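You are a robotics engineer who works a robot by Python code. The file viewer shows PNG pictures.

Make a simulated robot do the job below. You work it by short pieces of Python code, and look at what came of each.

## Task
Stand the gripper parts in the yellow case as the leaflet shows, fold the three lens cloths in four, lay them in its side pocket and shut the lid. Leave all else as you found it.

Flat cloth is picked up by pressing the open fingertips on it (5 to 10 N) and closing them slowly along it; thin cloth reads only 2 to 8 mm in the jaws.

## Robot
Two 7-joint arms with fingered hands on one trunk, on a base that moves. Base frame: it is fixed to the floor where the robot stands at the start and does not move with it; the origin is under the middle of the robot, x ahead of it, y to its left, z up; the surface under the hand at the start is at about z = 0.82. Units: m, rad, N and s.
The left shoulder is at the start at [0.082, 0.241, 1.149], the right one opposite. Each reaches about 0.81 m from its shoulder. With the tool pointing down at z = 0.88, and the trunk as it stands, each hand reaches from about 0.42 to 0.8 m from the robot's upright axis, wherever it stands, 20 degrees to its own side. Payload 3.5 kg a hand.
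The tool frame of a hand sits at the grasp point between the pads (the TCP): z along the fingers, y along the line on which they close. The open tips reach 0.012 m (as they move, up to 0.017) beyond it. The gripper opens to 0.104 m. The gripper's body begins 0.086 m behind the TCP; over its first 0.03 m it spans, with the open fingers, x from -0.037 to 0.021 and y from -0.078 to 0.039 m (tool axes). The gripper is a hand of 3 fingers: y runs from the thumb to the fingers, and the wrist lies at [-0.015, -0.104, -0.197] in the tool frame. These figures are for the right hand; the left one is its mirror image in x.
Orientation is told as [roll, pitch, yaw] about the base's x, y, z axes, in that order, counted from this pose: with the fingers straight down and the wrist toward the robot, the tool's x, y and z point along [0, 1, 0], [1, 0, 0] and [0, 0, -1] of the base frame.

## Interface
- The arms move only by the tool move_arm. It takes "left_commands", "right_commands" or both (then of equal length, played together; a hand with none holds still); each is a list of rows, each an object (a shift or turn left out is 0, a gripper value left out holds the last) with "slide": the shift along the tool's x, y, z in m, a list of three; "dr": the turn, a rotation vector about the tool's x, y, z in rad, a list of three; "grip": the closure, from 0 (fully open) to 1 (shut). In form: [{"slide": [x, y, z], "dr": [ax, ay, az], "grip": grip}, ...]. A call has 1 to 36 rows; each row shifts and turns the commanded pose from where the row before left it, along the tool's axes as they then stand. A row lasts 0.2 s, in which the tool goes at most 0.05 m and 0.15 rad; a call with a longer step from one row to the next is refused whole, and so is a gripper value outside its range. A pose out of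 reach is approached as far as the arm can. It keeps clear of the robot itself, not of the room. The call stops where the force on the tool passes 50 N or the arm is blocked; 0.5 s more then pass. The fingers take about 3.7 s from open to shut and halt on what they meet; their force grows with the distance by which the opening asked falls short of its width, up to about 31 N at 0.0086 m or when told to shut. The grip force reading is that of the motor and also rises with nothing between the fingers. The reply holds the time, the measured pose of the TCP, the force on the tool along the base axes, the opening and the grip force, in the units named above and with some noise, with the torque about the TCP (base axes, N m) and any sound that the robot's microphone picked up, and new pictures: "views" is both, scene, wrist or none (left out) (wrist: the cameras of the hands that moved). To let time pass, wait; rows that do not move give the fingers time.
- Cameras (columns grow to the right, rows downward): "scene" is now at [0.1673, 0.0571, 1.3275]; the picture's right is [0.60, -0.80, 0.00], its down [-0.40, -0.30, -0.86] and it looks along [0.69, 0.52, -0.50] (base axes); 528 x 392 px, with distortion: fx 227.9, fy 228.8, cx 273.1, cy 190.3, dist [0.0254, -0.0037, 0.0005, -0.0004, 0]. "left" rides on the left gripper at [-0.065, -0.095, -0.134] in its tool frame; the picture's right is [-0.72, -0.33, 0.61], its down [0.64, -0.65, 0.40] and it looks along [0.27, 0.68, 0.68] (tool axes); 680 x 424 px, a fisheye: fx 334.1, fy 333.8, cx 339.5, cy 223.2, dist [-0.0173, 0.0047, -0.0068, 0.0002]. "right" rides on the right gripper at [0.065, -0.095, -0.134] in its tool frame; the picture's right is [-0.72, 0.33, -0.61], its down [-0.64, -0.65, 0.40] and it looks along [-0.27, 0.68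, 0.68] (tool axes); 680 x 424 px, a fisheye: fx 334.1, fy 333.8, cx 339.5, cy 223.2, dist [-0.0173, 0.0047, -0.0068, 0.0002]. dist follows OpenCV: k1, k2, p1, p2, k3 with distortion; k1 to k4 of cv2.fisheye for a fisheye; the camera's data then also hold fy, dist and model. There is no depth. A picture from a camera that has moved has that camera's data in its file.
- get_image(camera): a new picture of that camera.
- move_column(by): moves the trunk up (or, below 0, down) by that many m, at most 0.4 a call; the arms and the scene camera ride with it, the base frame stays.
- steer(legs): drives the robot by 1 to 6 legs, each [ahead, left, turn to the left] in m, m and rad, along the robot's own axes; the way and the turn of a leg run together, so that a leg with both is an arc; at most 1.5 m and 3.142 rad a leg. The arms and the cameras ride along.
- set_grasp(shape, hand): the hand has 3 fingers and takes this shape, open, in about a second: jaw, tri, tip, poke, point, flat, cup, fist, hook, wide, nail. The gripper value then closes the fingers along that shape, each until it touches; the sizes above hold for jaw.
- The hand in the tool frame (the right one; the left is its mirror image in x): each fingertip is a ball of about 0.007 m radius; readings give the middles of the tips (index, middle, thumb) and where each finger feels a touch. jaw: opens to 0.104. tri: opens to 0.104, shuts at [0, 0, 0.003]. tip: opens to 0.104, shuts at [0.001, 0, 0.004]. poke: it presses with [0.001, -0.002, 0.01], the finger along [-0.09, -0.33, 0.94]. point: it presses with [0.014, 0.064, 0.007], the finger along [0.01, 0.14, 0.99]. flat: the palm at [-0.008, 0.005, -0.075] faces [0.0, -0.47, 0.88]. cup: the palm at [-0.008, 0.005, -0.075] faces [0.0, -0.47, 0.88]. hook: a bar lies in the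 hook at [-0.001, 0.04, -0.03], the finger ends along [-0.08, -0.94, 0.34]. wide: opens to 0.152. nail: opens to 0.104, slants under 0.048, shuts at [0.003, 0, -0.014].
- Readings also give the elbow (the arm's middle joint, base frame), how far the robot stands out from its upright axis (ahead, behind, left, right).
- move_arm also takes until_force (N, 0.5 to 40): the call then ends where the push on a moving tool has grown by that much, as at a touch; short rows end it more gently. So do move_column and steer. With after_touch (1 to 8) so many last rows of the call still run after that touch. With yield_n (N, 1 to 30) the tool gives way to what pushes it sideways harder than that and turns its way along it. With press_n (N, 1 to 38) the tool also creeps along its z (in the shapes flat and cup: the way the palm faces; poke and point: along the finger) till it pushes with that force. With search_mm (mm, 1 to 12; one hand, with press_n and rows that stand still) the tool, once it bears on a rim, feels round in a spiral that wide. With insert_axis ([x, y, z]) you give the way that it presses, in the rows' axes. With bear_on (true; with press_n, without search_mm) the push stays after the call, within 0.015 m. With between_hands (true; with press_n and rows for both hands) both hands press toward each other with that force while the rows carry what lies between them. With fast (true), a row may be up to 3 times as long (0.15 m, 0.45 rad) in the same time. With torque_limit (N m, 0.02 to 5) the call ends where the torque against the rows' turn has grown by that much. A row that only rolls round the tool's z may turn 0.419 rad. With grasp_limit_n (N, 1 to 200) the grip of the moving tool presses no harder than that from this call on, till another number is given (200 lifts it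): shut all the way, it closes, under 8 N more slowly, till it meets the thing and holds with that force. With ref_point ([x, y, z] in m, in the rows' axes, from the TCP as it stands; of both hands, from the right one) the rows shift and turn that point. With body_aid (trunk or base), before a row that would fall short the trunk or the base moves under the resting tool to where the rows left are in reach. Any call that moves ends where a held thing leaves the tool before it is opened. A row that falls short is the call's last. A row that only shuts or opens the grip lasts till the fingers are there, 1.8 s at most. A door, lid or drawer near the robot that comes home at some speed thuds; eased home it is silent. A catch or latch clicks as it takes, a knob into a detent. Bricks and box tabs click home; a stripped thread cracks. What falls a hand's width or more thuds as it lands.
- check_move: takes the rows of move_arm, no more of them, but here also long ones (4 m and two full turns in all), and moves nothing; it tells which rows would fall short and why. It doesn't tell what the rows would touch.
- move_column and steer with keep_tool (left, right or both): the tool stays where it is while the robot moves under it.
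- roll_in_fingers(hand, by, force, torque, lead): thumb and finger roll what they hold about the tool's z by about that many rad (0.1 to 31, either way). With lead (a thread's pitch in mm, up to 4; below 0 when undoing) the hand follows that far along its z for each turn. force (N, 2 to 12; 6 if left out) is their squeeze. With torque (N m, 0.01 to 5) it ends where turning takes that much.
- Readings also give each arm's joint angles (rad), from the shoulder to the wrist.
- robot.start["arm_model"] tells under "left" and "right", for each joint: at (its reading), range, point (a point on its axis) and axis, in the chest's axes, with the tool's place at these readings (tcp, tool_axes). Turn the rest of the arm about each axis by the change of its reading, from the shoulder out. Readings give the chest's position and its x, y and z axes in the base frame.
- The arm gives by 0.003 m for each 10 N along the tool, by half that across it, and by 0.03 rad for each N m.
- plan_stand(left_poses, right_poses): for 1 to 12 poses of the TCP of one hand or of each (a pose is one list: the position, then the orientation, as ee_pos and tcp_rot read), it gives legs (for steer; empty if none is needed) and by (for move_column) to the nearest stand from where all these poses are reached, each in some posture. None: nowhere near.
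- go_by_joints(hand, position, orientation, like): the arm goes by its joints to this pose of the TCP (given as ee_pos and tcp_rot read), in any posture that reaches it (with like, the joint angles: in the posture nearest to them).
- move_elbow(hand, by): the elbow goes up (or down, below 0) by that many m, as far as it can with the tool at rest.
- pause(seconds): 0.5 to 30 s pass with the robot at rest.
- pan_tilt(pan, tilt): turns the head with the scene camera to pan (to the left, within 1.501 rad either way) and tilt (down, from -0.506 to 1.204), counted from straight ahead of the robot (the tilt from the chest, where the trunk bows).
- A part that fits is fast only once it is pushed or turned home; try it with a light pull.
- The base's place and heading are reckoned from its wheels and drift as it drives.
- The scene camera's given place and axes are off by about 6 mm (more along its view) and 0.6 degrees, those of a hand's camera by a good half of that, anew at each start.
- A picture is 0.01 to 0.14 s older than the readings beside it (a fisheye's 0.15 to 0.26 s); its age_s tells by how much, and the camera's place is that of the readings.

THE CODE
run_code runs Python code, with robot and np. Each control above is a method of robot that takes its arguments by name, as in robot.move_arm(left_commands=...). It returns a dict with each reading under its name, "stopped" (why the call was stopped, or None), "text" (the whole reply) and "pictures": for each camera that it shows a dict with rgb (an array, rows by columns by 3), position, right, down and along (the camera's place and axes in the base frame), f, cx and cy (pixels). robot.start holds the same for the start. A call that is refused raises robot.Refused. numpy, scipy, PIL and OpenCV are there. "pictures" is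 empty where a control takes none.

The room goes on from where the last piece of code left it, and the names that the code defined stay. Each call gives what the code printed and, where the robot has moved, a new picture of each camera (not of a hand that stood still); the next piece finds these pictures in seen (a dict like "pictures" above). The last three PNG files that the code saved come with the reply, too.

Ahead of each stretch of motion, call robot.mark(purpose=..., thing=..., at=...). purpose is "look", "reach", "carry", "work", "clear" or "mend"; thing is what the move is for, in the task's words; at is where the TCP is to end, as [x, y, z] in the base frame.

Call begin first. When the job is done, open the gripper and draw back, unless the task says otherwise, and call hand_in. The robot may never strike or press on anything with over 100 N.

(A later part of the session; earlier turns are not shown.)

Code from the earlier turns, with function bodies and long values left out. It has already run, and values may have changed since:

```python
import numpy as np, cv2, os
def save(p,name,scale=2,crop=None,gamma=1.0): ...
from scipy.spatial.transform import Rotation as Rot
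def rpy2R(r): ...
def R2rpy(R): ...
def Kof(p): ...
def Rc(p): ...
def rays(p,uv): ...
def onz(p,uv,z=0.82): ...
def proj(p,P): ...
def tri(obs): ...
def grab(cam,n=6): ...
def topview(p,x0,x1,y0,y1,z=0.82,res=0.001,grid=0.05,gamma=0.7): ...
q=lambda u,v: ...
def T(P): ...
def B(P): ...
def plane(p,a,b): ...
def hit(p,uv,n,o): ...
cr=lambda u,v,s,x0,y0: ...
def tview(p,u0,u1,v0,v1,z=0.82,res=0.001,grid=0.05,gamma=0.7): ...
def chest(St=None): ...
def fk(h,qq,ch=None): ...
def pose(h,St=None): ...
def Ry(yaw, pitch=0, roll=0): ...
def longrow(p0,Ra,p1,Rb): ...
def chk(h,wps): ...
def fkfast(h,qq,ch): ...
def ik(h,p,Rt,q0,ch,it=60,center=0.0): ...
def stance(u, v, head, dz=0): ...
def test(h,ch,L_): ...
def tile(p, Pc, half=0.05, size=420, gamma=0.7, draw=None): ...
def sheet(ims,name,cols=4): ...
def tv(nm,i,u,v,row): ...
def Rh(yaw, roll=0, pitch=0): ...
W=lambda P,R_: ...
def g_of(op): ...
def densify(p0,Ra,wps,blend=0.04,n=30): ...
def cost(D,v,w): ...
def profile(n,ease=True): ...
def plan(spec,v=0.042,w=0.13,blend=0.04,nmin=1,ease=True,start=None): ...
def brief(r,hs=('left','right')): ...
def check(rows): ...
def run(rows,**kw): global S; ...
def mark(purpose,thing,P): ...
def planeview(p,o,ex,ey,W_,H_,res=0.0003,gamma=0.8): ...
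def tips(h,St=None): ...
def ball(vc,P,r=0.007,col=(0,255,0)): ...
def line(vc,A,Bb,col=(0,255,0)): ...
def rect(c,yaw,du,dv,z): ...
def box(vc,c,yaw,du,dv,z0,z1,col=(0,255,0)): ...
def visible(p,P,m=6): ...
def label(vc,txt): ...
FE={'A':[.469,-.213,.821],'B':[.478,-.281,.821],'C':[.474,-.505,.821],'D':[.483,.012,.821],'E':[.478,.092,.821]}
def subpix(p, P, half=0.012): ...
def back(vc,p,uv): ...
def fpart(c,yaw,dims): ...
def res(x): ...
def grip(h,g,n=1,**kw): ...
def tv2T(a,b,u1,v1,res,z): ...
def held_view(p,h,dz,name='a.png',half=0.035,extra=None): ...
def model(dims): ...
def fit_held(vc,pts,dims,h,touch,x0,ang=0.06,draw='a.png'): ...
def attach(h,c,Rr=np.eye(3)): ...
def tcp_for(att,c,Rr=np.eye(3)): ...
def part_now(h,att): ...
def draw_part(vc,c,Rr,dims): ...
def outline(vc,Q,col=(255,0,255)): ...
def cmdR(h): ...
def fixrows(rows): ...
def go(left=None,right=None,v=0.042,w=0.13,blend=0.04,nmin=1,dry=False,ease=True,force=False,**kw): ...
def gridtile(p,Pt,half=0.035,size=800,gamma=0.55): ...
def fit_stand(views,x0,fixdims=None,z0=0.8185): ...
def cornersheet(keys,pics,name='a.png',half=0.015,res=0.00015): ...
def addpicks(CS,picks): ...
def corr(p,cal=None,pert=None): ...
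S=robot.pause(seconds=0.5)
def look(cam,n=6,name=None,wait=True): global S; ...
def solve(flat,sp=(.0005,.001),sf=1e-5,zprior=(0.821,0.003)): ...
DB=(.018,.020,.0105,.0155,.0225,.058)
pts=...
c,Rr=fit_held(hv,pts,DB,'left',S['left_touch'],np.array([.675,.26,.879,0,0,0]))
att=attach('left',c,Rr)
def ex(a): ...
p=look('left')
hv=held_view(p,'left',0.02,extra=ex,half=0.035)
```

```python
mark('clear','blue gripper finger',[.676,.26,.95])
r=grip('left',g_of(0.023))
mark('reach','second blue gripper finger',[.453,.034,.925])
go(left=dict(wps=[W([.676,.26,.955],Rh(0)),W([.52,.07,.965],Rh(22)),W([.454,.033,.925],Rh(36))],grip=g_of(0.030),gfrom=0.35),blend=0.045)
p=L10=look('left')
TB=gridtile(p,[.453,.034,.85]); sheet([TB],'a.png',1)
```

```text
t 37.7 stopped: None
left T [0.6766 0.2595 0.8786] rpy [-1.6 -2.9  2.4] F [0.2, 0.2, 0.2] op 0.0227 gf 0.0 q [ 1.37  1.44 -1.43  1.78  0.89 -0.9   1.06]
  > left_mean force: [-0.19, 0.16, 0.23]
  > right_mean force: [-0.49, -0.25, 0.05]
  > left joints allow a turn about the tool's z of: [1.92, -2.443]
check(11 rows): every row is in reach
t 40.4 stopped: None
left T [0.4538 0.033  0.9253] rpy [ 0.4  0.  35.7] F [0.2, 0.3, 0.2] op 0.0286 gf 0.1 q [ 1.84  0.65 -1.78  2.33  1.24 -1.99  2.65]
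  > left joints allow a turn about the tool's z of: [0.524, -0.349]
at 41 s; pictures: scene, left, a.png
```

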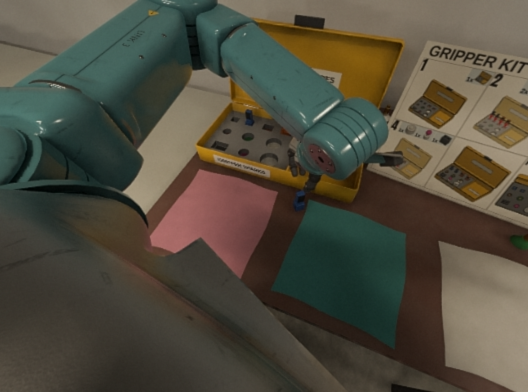

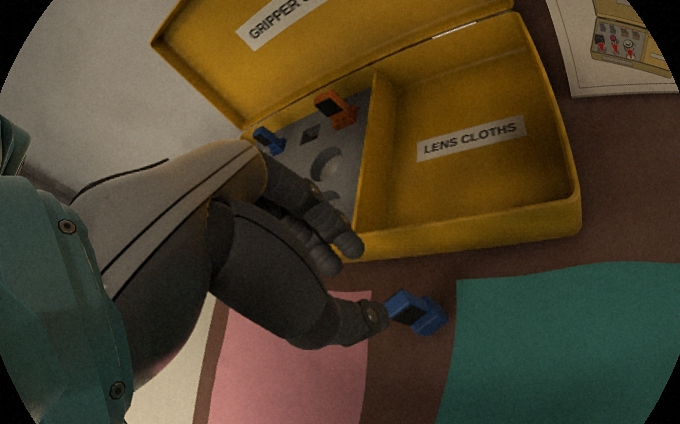

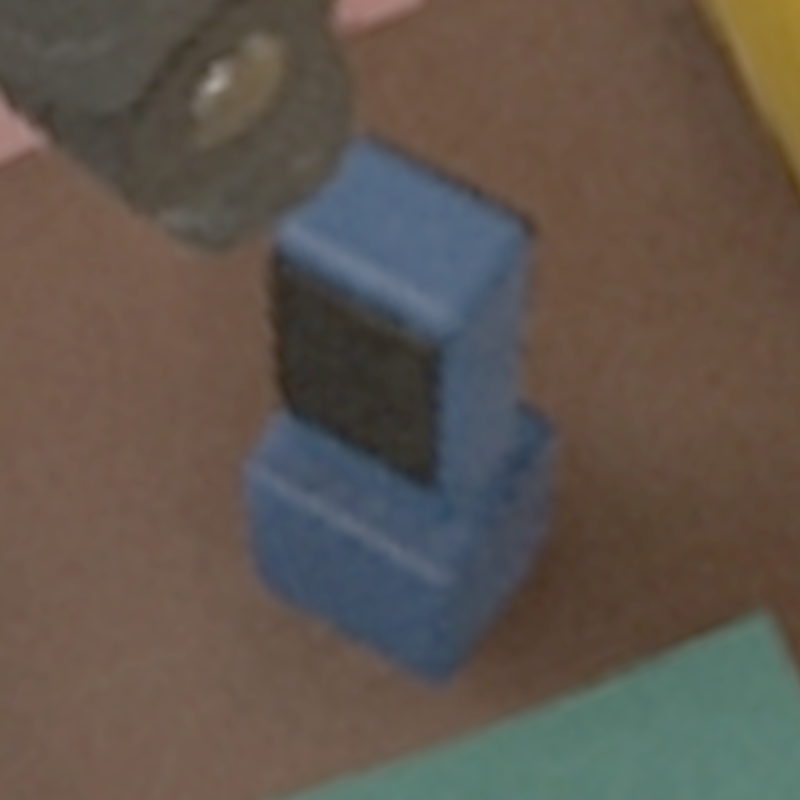

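```python
x=fit_stand([(TB,dict(t1=(362,130),t2=(538,228),t3=(452,325),t4=(272,225),m_fl=(240,462),m_fr=(448,588),m_br=(563,432),b_fl=(255,577),b_fr=(443,692),b_br=(553,535)),5)],[.453,.034,36],fixdims=DB,z0=0.82)
x2=fit_stand([(TB,dict(t1=(362,130),t2=(538,228),t3=(452,325),t4=(272,225),m_fl=(240,462),m_fr=(448,588),m_br=(563,432),b_fl=(255,577),b_fr=(443,692),b_br=(553,535)),5)],[.453,.034,36,*DB],z0=0.82)
print(T(onz(TB,(768,610),0.821)),FE['D'])
def grasp_pose(c,yaw,z,ox=0.002,oy=-0.001):
    R_=Rh(yaw); return (B([c[0],c[1],z])-R_@[ox,oy,0],R_)
Gp=grasp_pose(x,x[2],0.867)
print(chk('left',[Gp])['text'][:300])
```

```text
[ 0.4533  0.0333 35.1635] res 3.3
[ 0.4531  0.033  35.3254  0.0192  0.0219  0.0113  0.0166  0.0229  0.0597] res 0.9
[0.4835 0.0151 0.821 ] [np.float64(0.4830026022986973), np.float64(0.016233561457396763), np.float64(0.8208746914909635)]
every row is in reach
left fingertips at the last pose, as now bent (base frame): [[0.424, 0.222, 0.863], [0.409, 0.231, 0.863], [0.395, 0.187, 0.864]]
at 41 s; pictures: scene
```

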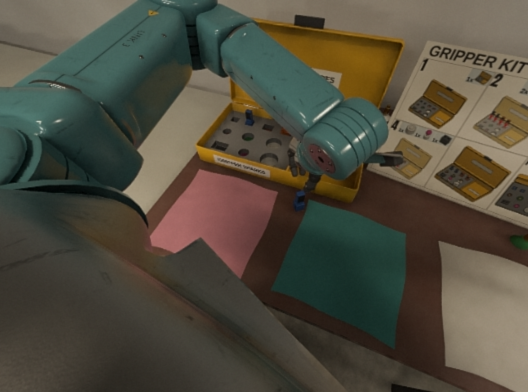

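```python
cB=[.4531,.0337]; Gp=grasp_pose(cB,35.2,0.867)
mark('reach','second blue gripper finger',T(Gp[0]))
go(left=dict(wps=[(Gp[0]+[0,0,.033],Gp[1]),Gp]),v=0.022)
p=look('left')
def ex(a):
    draw_part(a,np.array([*cB,.82]),Rot.from_euler('z',35.2,degrees=True).as_matrix(),DB)
    for t in tips('left'): ball(a,t)
hv=held_view(p,'left',0.015,extra=ex,half=0.035)
p_,R_=pose('left'); print(R_.T@(B([*cB,.863])-p_))
```

```text
check(3 rows): every row is in reach
t 41.9 stopped: None
left T [0.4546 0.0331 0.8666] rpy [ 0.  -0.2 35.4] F [0.2, 0.0, 0.6] op 0.0286 gf 0.2 q [ 1.83  0.59 -2.01  2.28  1.11 -1.83  2.74]
  > left joints allow a turn about the tool's z of: [1.745, -0.349]
[ 0.0014 -0.0009  0.0037]
at 42 s; pictures: scene, left, a.png
```

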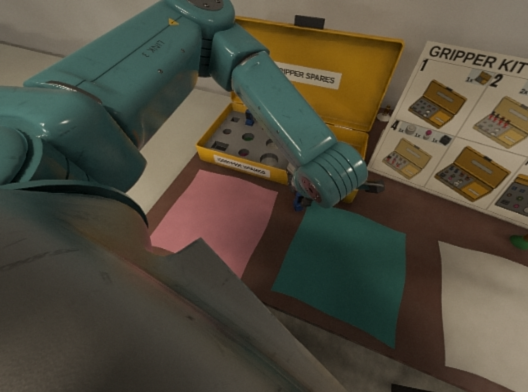

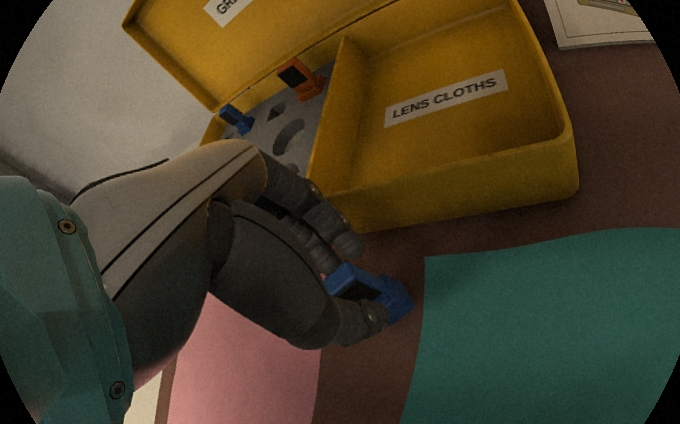

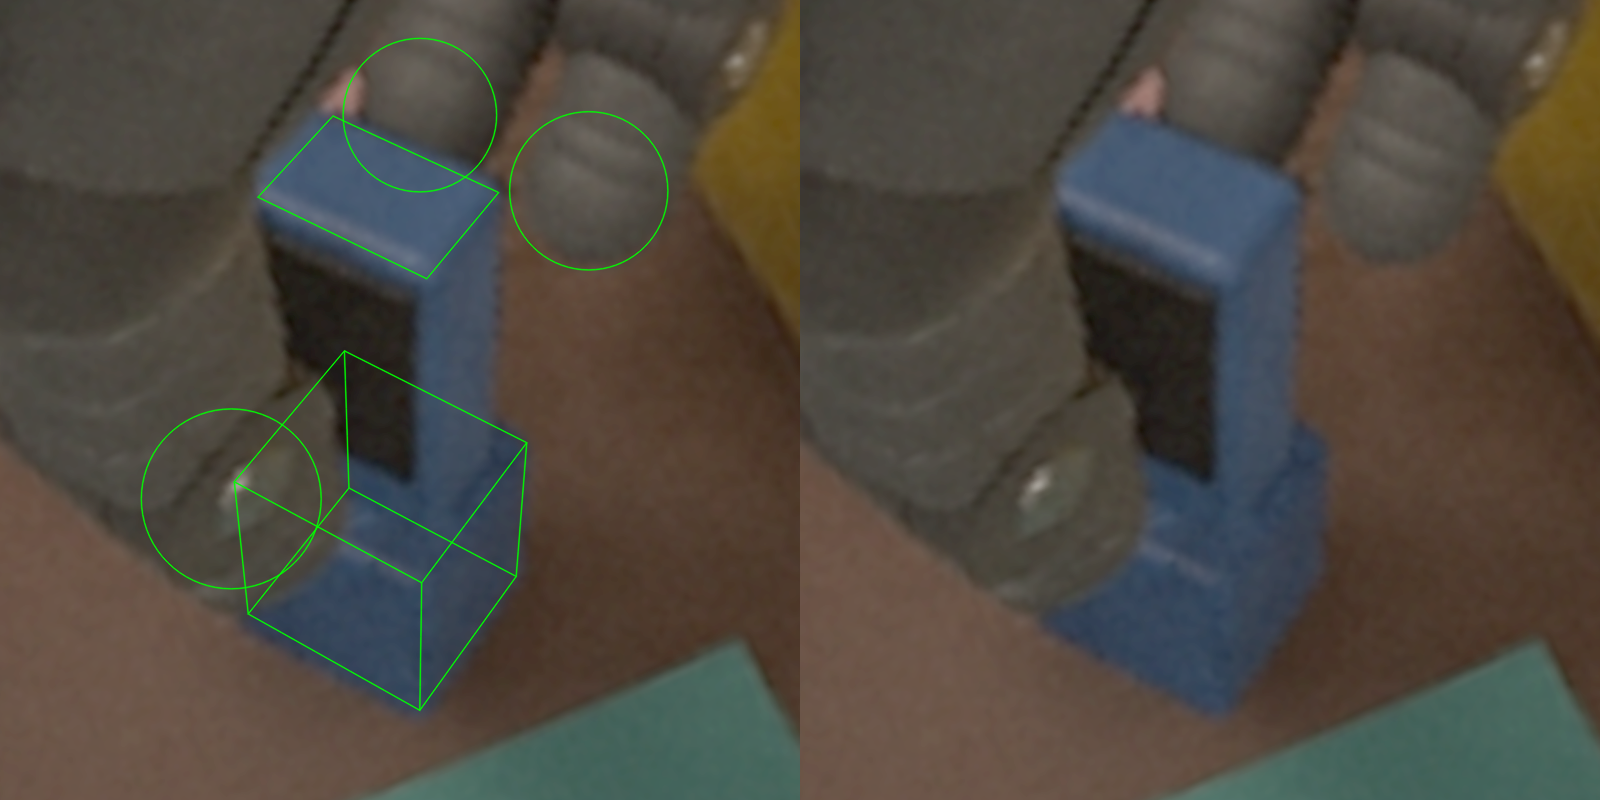

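```python
r=grip('left',1,grasp_limit_n=12)
assert 0.005<r['left_opening']<0.016
mark('carry','second blue gripper finger',[.676,.31,.88])
go(left=dict(wps=[W([.4546,.033,.955],Rh(33)),W([.58,.19,.985],Rh(12)),W([.668,.305,.975],Rh(0)),W([.677,.309,.922],Rh(0))]),blend=0.045)
p=L11=look('left')
hv=held_view(p,'left',0.025,half=0.04)
sheet([tview(p,0.52,0.72,0.11,0.34,z=0.847,res=0.00022,grid=0.02,gamma=0.55)],'b.png',1)
```

```text
t 43.9 stopped: None
left T [0.4546 0.0331 0.867 ] rpy [-0.  -0.1 35.4] F [0.5, -0.1, 1.4] op 0.0084 gf 12.0 q [ 1.83  0.59 -2.    2.28  1.11 -1.83  2.74]
  > left_mean force: [0.17, 0.06, 0.88]
  > left_touch: [[-0.0065, 0.0059, 0.004], [0.0095, 0.0061, 0.0039], [0.001, -0.009, 0.0026]]
  > right_mean force: [-0.29, 0.03, 0.06]
  > left joints allow a turn about the tool's z of: [1.745, -0.349]
check(13 rows): every row is in reach
t 46.8 stopped: None
left T [0.6774 0.309  0.9214] rpy [-0.  -0.1 -0.2] F [0.2, -0.1, -0.2] op 0.008 gf 11.9 q [ 2.    1.52 -1.94  1.7   1.15 -0.93  0.73]
  > left_touch: [[-0.006, 0.006, 0.0043], [0.0083, 0.0068, 0.0042], [-0.0002, -0.0091, 0.003]]
  > left joints allow a turn about the tool's z of: [1.571, -2.443]
at 47 s; pictures: scene, left, a.png, b.png
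```

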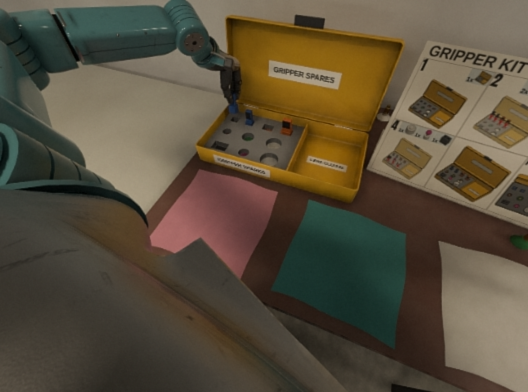

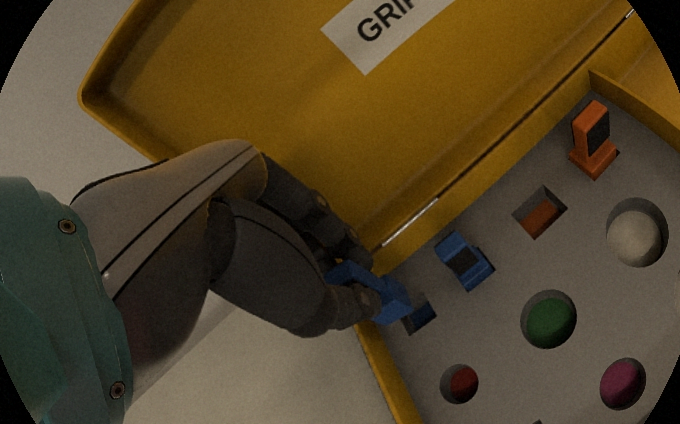

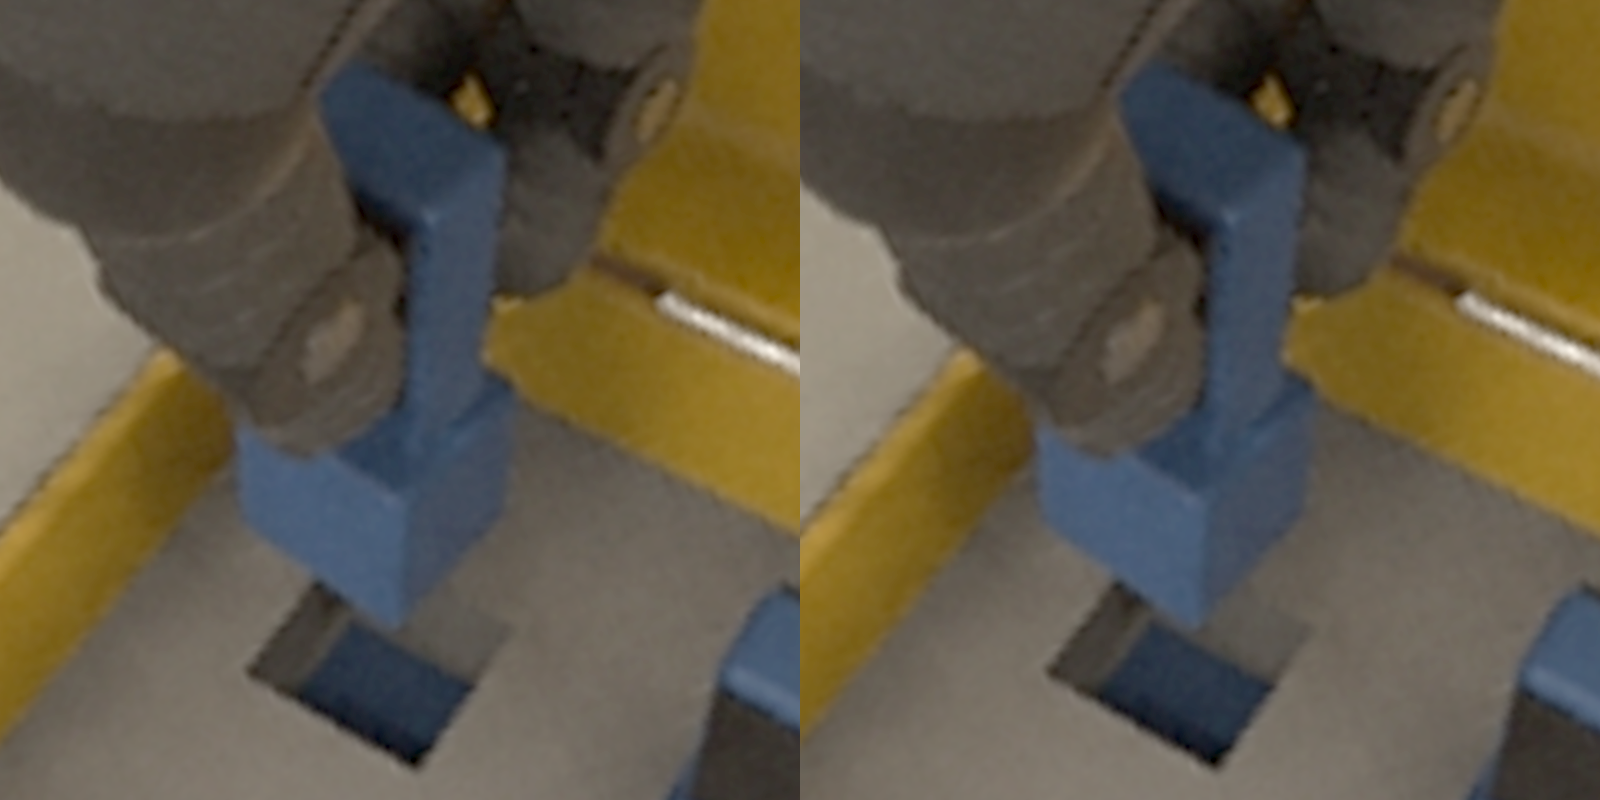

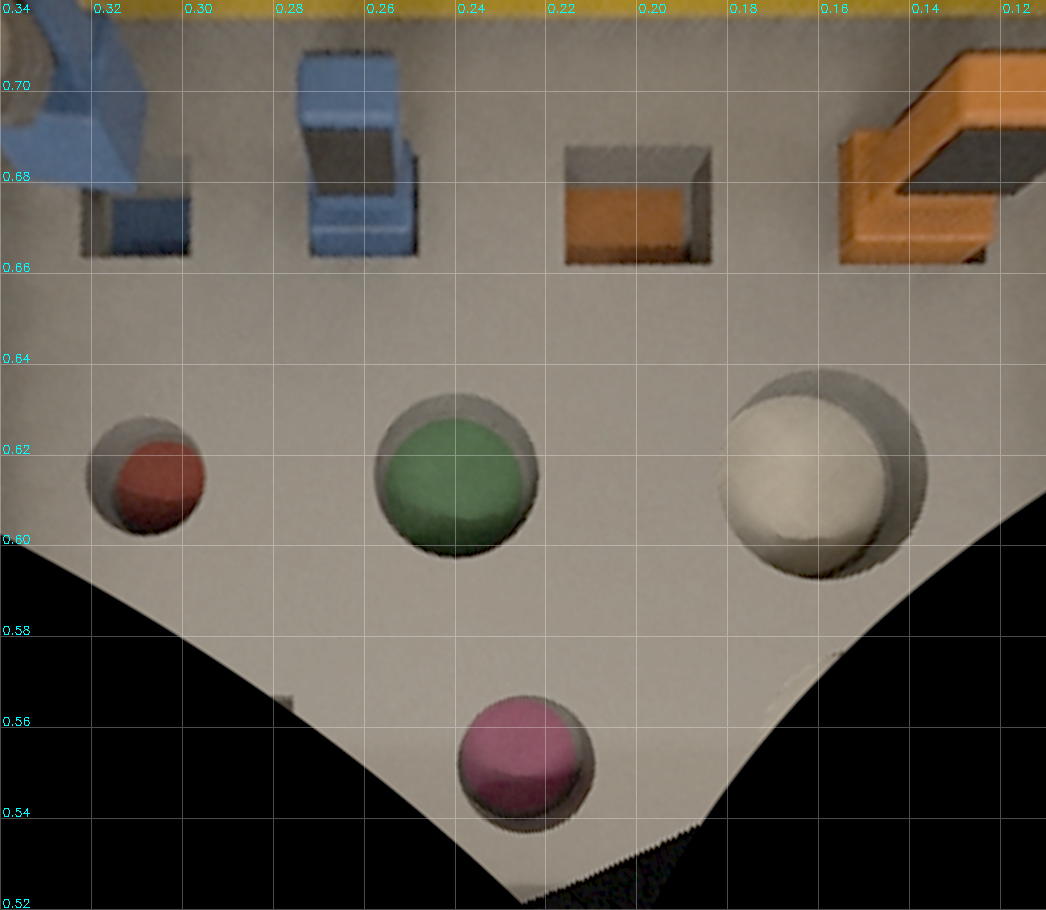

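```python
pts={'t1':(352,55),'t2':(508,148),'t3':(430,215),'b_fl':(242,520),'b_fr':(399,630),'m_fr':(404,503),'m_br':(520,392),'b_br':(505,512)}
c,Rr=fit_held(hv,pts,DB,'left',S['left_touch'],np.array([.675,.31,.877,0,0,0]),ang=0.1)
att=attach('left',c,Rr); PK=[.6748,.3102]
def ex(a):
    draw_part(a,*part_now('left',att),DB); outline(a,rect(PK,0,.022,.024,.847))
go(left=dict(wps=[tcp_for(att,[*PK,.851])]),v=0.015)
p=look('left'); print(part_now('left',att)[0])
hv=held_view(p,'left',0.03,extra=ex,half=0.035)
```

```text
base centre [0.6738 0.31   0.878 ] rot deg [ 0.9  2.2 -5.8] maxres 1.5 rel TCP [-0.0033  0.001  -0.0437]
check(2 rows): every row is in reach
t 48.1 stopped: None
left T [0.6771 0.3092 0.8953] rpy [-1.2 -2.4  5.7] F [0.0, 0.5, 0.4] op 0.0082 gf 8.2 q [ 1.93  1.52 -1.97  1.74  0.99 -0.87  0.97]
  > left_touch: [[-0.006, 0.0053, 0.0047], [0.0079, 0.0066, 0.0038], [-0.0008, -0.0093, 0.0031]]
  > left joints allow a turn about the tool's z of: [1.745, -2.443]
[0.6755 0.3092 0.8516]
at 49 s; pictures: scene, left, a.png
```

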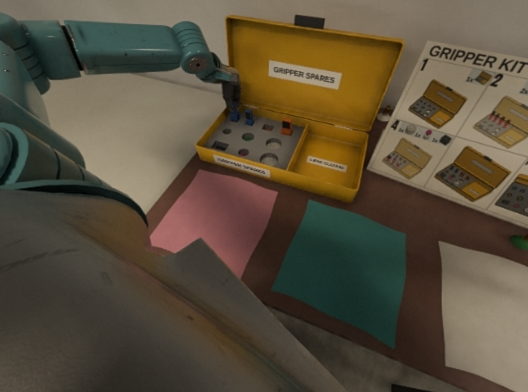

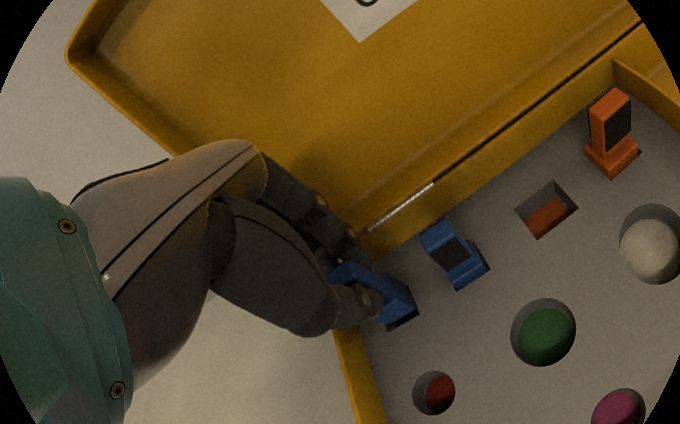

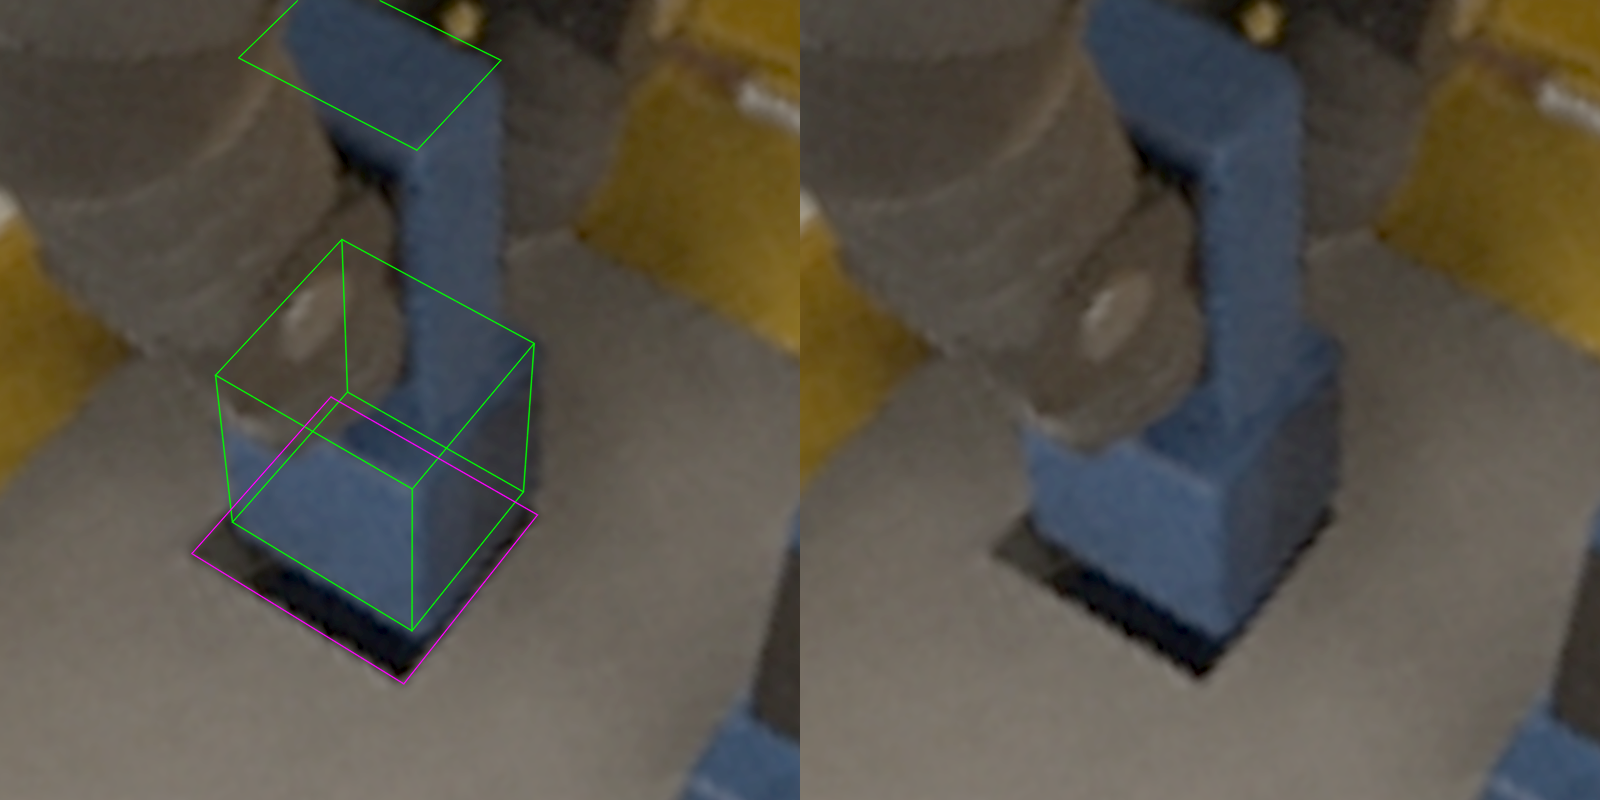

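```python
go(left=dict(wps=[tcp_for(att,[.6748,.3113,.850]),tcp_for(att,[.6748,.3113,.825])]),v=0.0035,blend=0.001,ease=False,until_force=4)
print(part_now('left',att)[0])
p=look('left'); hv=held_view(p,'left',0.02,extra=ex,half=0.035)
```

```text
check(8 rows): every row is in reach
t 49.7 stopped: stopped in row 3 (left hand): the force on the tool changed by as much as was asked; the commanded pose now lies on the row's line, as far along as the tool got
left T [0.6759 0.3112 0.8948] rpy [-1.1 -2.4  5.7] F [0.1, 0.3, 0.9] op 0.0082 gf 12.3 q [ 1.93  1.53 -1.97  1.74  0.99 -0.87  0.97]
  > left_touch: [[-0.006, 0.0064, 0.0039], [0.0074, 0.0075, 0.0034], [-0.0012, -0.0082, 0.003]]
  > left joints allow a turn about the tool's z of: [1.745, -2.443]
  > stopped in row 3 (left hand): the force on the tool changed by as much as was asked; the commanded pose now lies on the row's line, as far along as the tool got
[0.6744 0.3112 0.851 ]
at 50 s; pictures: scene, a.png
```

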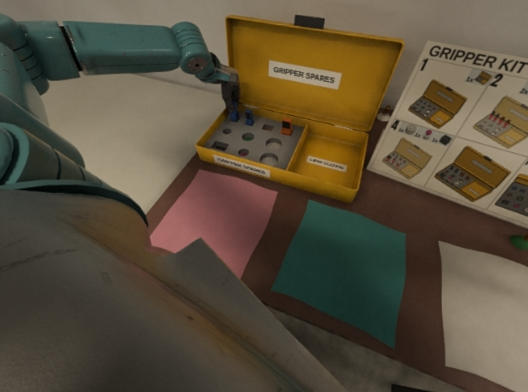

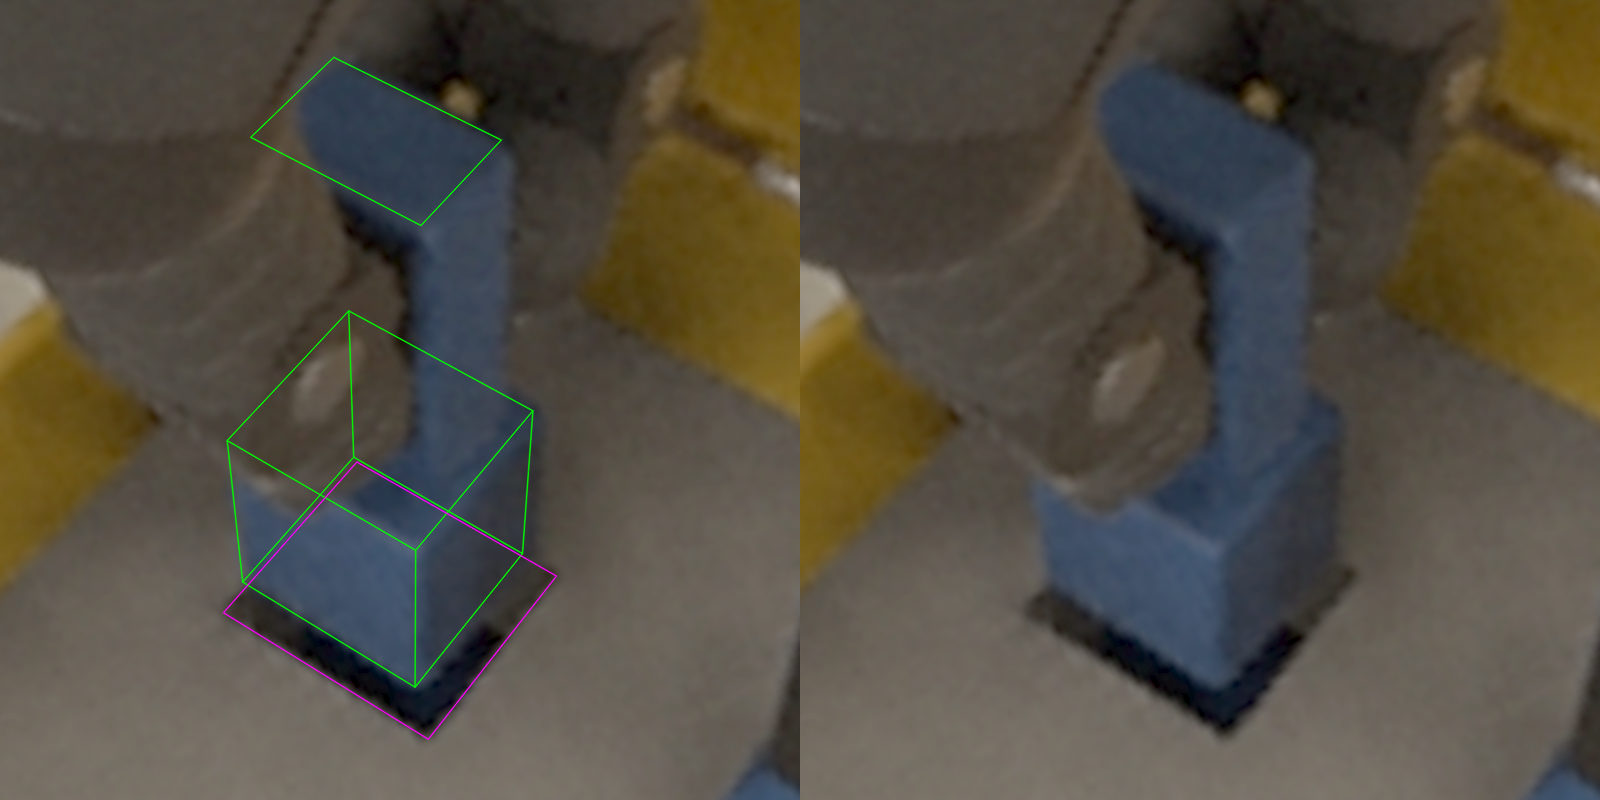

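```python
go(left=dict(wps=[tcp_for(att,[.6731,.3103,.851]),tcp_for(att,[.6731,.3103,.825])]),v=0.003,blend=0.0005,ease=False,until_force=4)
print(part_now('left',att)[0])
p=look('left'); hv=held_view(p,'left',0.02,extra=ex,half=0.035)
```

```text
check(10 rows): every row is in reach
t 51.4 stopped: stopped in row 3 (left hand): the force on the tool changed by as much as was asked; the commanded pose now lies on the row's line, as far along as the tool got
left T [0.6749 0.3103 0.8942] rpy [-0.8 -1.8  5.7] F [0.5, 0.0, 0.2] op 0.0086 gf 11.8 q [ 1.92  1.52 -1.96  1.74  1.   -0.88  0.96]
  > left_touch: [[-0.0053, 0.005, 0.0045], [0.0082, 0.0071, 0.003], [-0.0013, -0.0088, 0.0034]]
  > left joints allow a turn about the tool's z of: [1.745, -2.443]
  > stopped in row 3 (left hand): the force on the tool changed by as much as was asked; the commanded pose now lies on the row's line, as far along as the tool got
[0.6729 0.3105 0.8504]
at 52 s; pictures: scene, a.png
```

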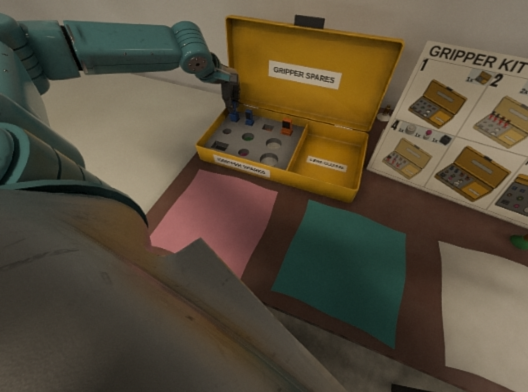

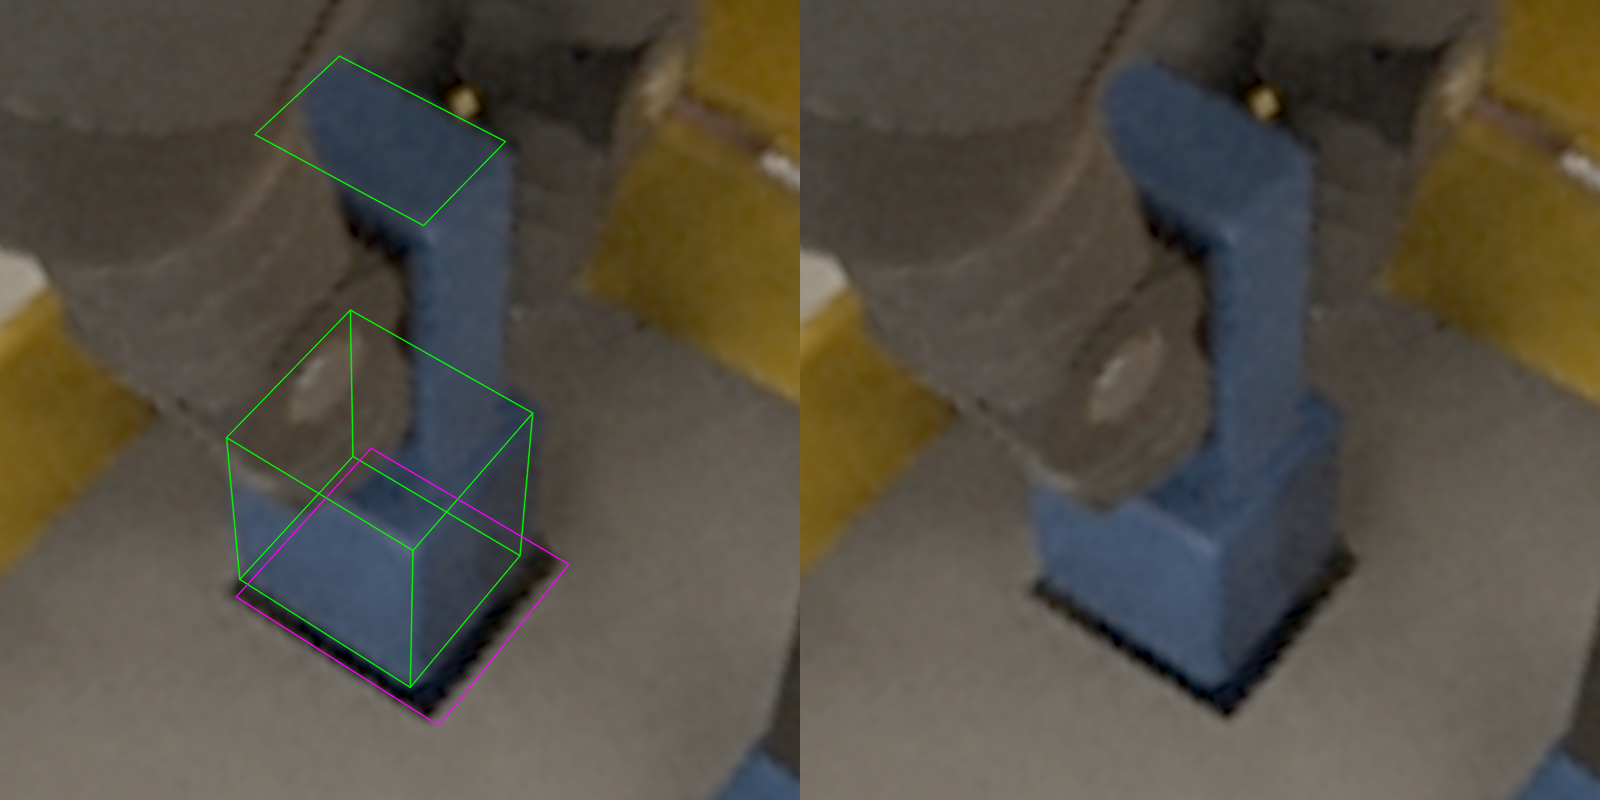

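```python
p_,R_=pose('left'); d=B([-0.0007,-0.0016,0])
go(left=dict(wps=[(p_+d+[0,0,0.0005],R_)]),v=0.003,ease=False)
p_,R_=pose('left'); print(part_now('left',att)[0])
go(left=dict(wps=[(p_-[0,0,0.025],R_)]),v=0.003,ease=False,until_force=4)
print(part_now('left',att)[0])
p=look('left'); hv=held_view(p,'left',0.02,extra=ex,half=0.035)
```

```text
check(1 rows): every row is in reach
t 52.5 stopped: None
left T [0.6737 0.3092 0.8945] rpy [-0.8 -1.8  5.7] F [0.5, 0.0, -0.4] op 0.0073 gf 8.7 q [ 1.92  1.52 -1.96  1.74  1.   -0.89  0.97]
  > left_touch: [[-0.0058, 0.0048, 0.0053], [0.007, 0.0062, 0.0037], [-0.0005, -0.0086, 0.0035]]
  > left joints allow a turn about the tool's z of: [1.92, -2.443]
[0.6716 0.3094 0.8507]
check(9 rows): every row is in reach
t 54.6 stopped: stopped in row 8 (left hand): the force on the tool changed by as much as was asked; the commanded pose now lies on the row's line, as far along as the tool got
left T [0.6743 0.3088 0.8788] rpy [-0.8 -1.8  5.6] F [0.0, 0.3, 1.3] op 0.0076 gf 10.2 q [ 1.88  1.51 -1.97  1.73  0.97 -0.84  1.  ]
  > left_touch: [[-0.0058, 0.0058, 0.004], [0.008, 0.0064, 0.0038], [0.0, -0.0091, 0.0029]]
  > left joints allow a turn about the tool's z of: [1.745, -2.443]
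  > stopped in row 8 (left hand): the force on the tool changed by as much as was asked; the commanded pose now lies on the row's line, as far along as the tool got
[0.6722 0.309  0.835 ]
at 55 s; pictures: scene, left, a.png
```

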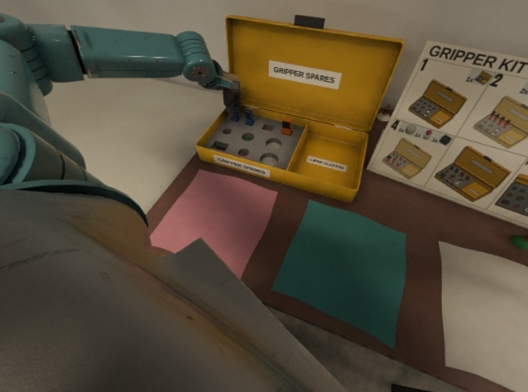

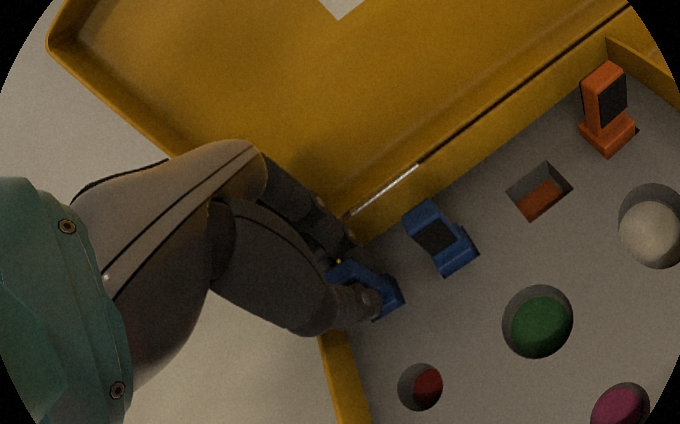

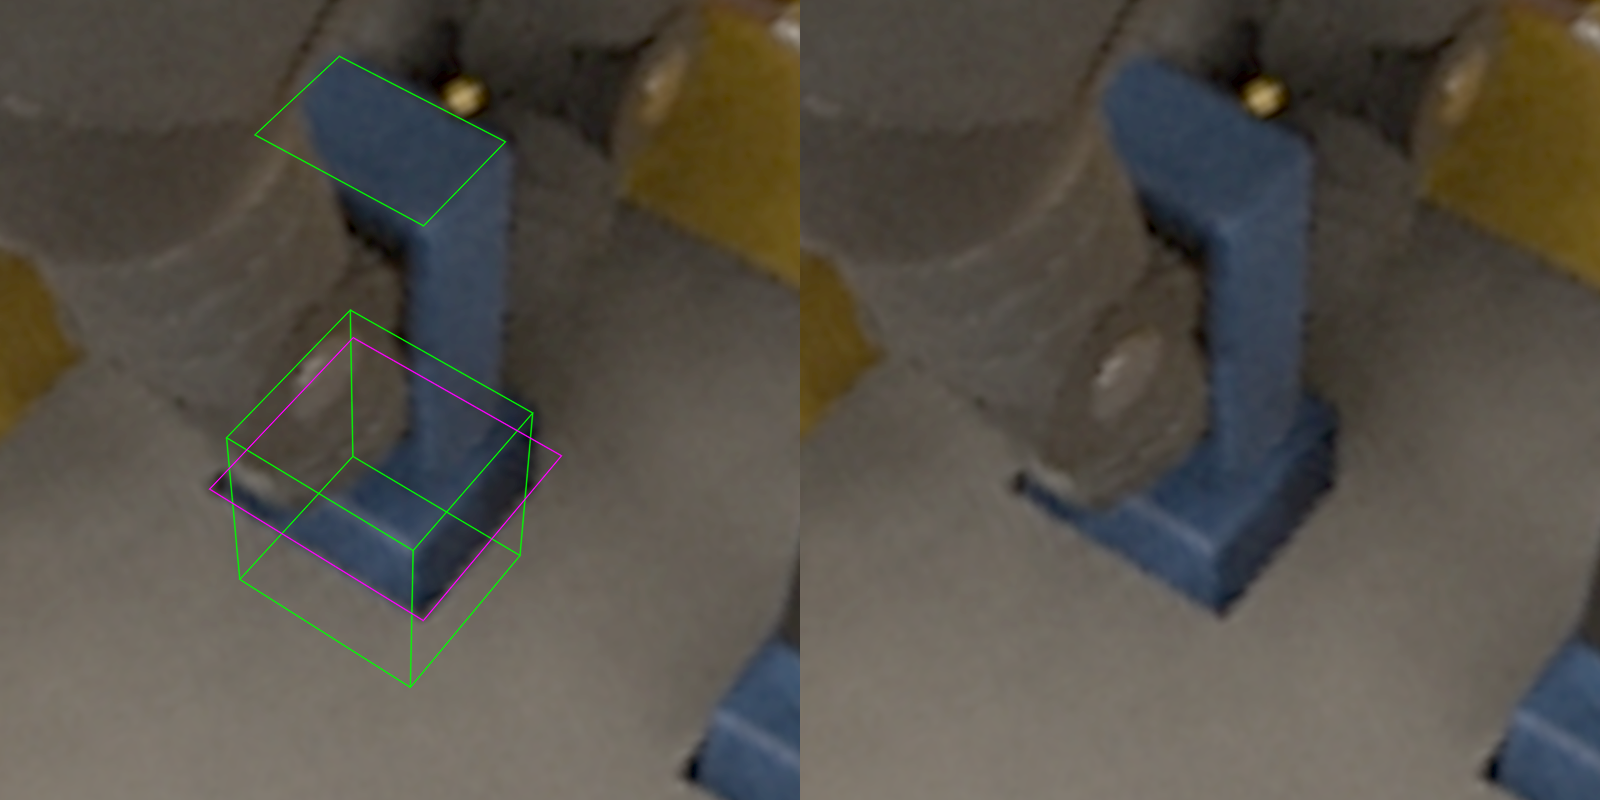

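```python
mark('clear','second blue gripper finger',[.675,.31,.95])
r=grip('left',g_of(0.023))
mark('look','room between robot and table',T(pose('left')[0]))
S=robot.pan_tilt(pan=0.25,tilt=1.2)
s3=look('scene'); save(s3,'a.png',3,gamma=0.6)
for P in ([.88,.2,.865],[.88,0,.865],[.877,-.138,.865]):
    r=robot.plan_stand(left_poses=[list(map(float,B(P)))+list(map(float,R2rpy(Rh(-20))))]); print(r['text'])
```

```text
t 56.4 stopped: None
left T [0.6743 0.309  0.8783] rpy [-0.8 -1.8  5.7] F [0.0, 0.2, 0.3] op 0.025 gf 0.0 q [ 1.88  1.51 -1.97  1.73  0.97 -0.84  1.  ]
  > left_mean force: [0.14, 0.23, 0.75]
  > right_mean force: [-0.56, -0.35, -0.02]
  > left joints allow a turn about the tool's z of: [1.745, -2.443]
legs: [[0.075, 0.075, 0.0], [0.0, 0.0, -0.524]]
by: 0.0
legs: [[0.075, 0.075, 0.0], [0.0, 0.0, -0.524]]
by: 0.0
legs: [[0.15, -0.075, 0.0], [0.0, 0.0, -0.524]]
by: 0.0
at 58 s; pictures: scene, left, a.png
```

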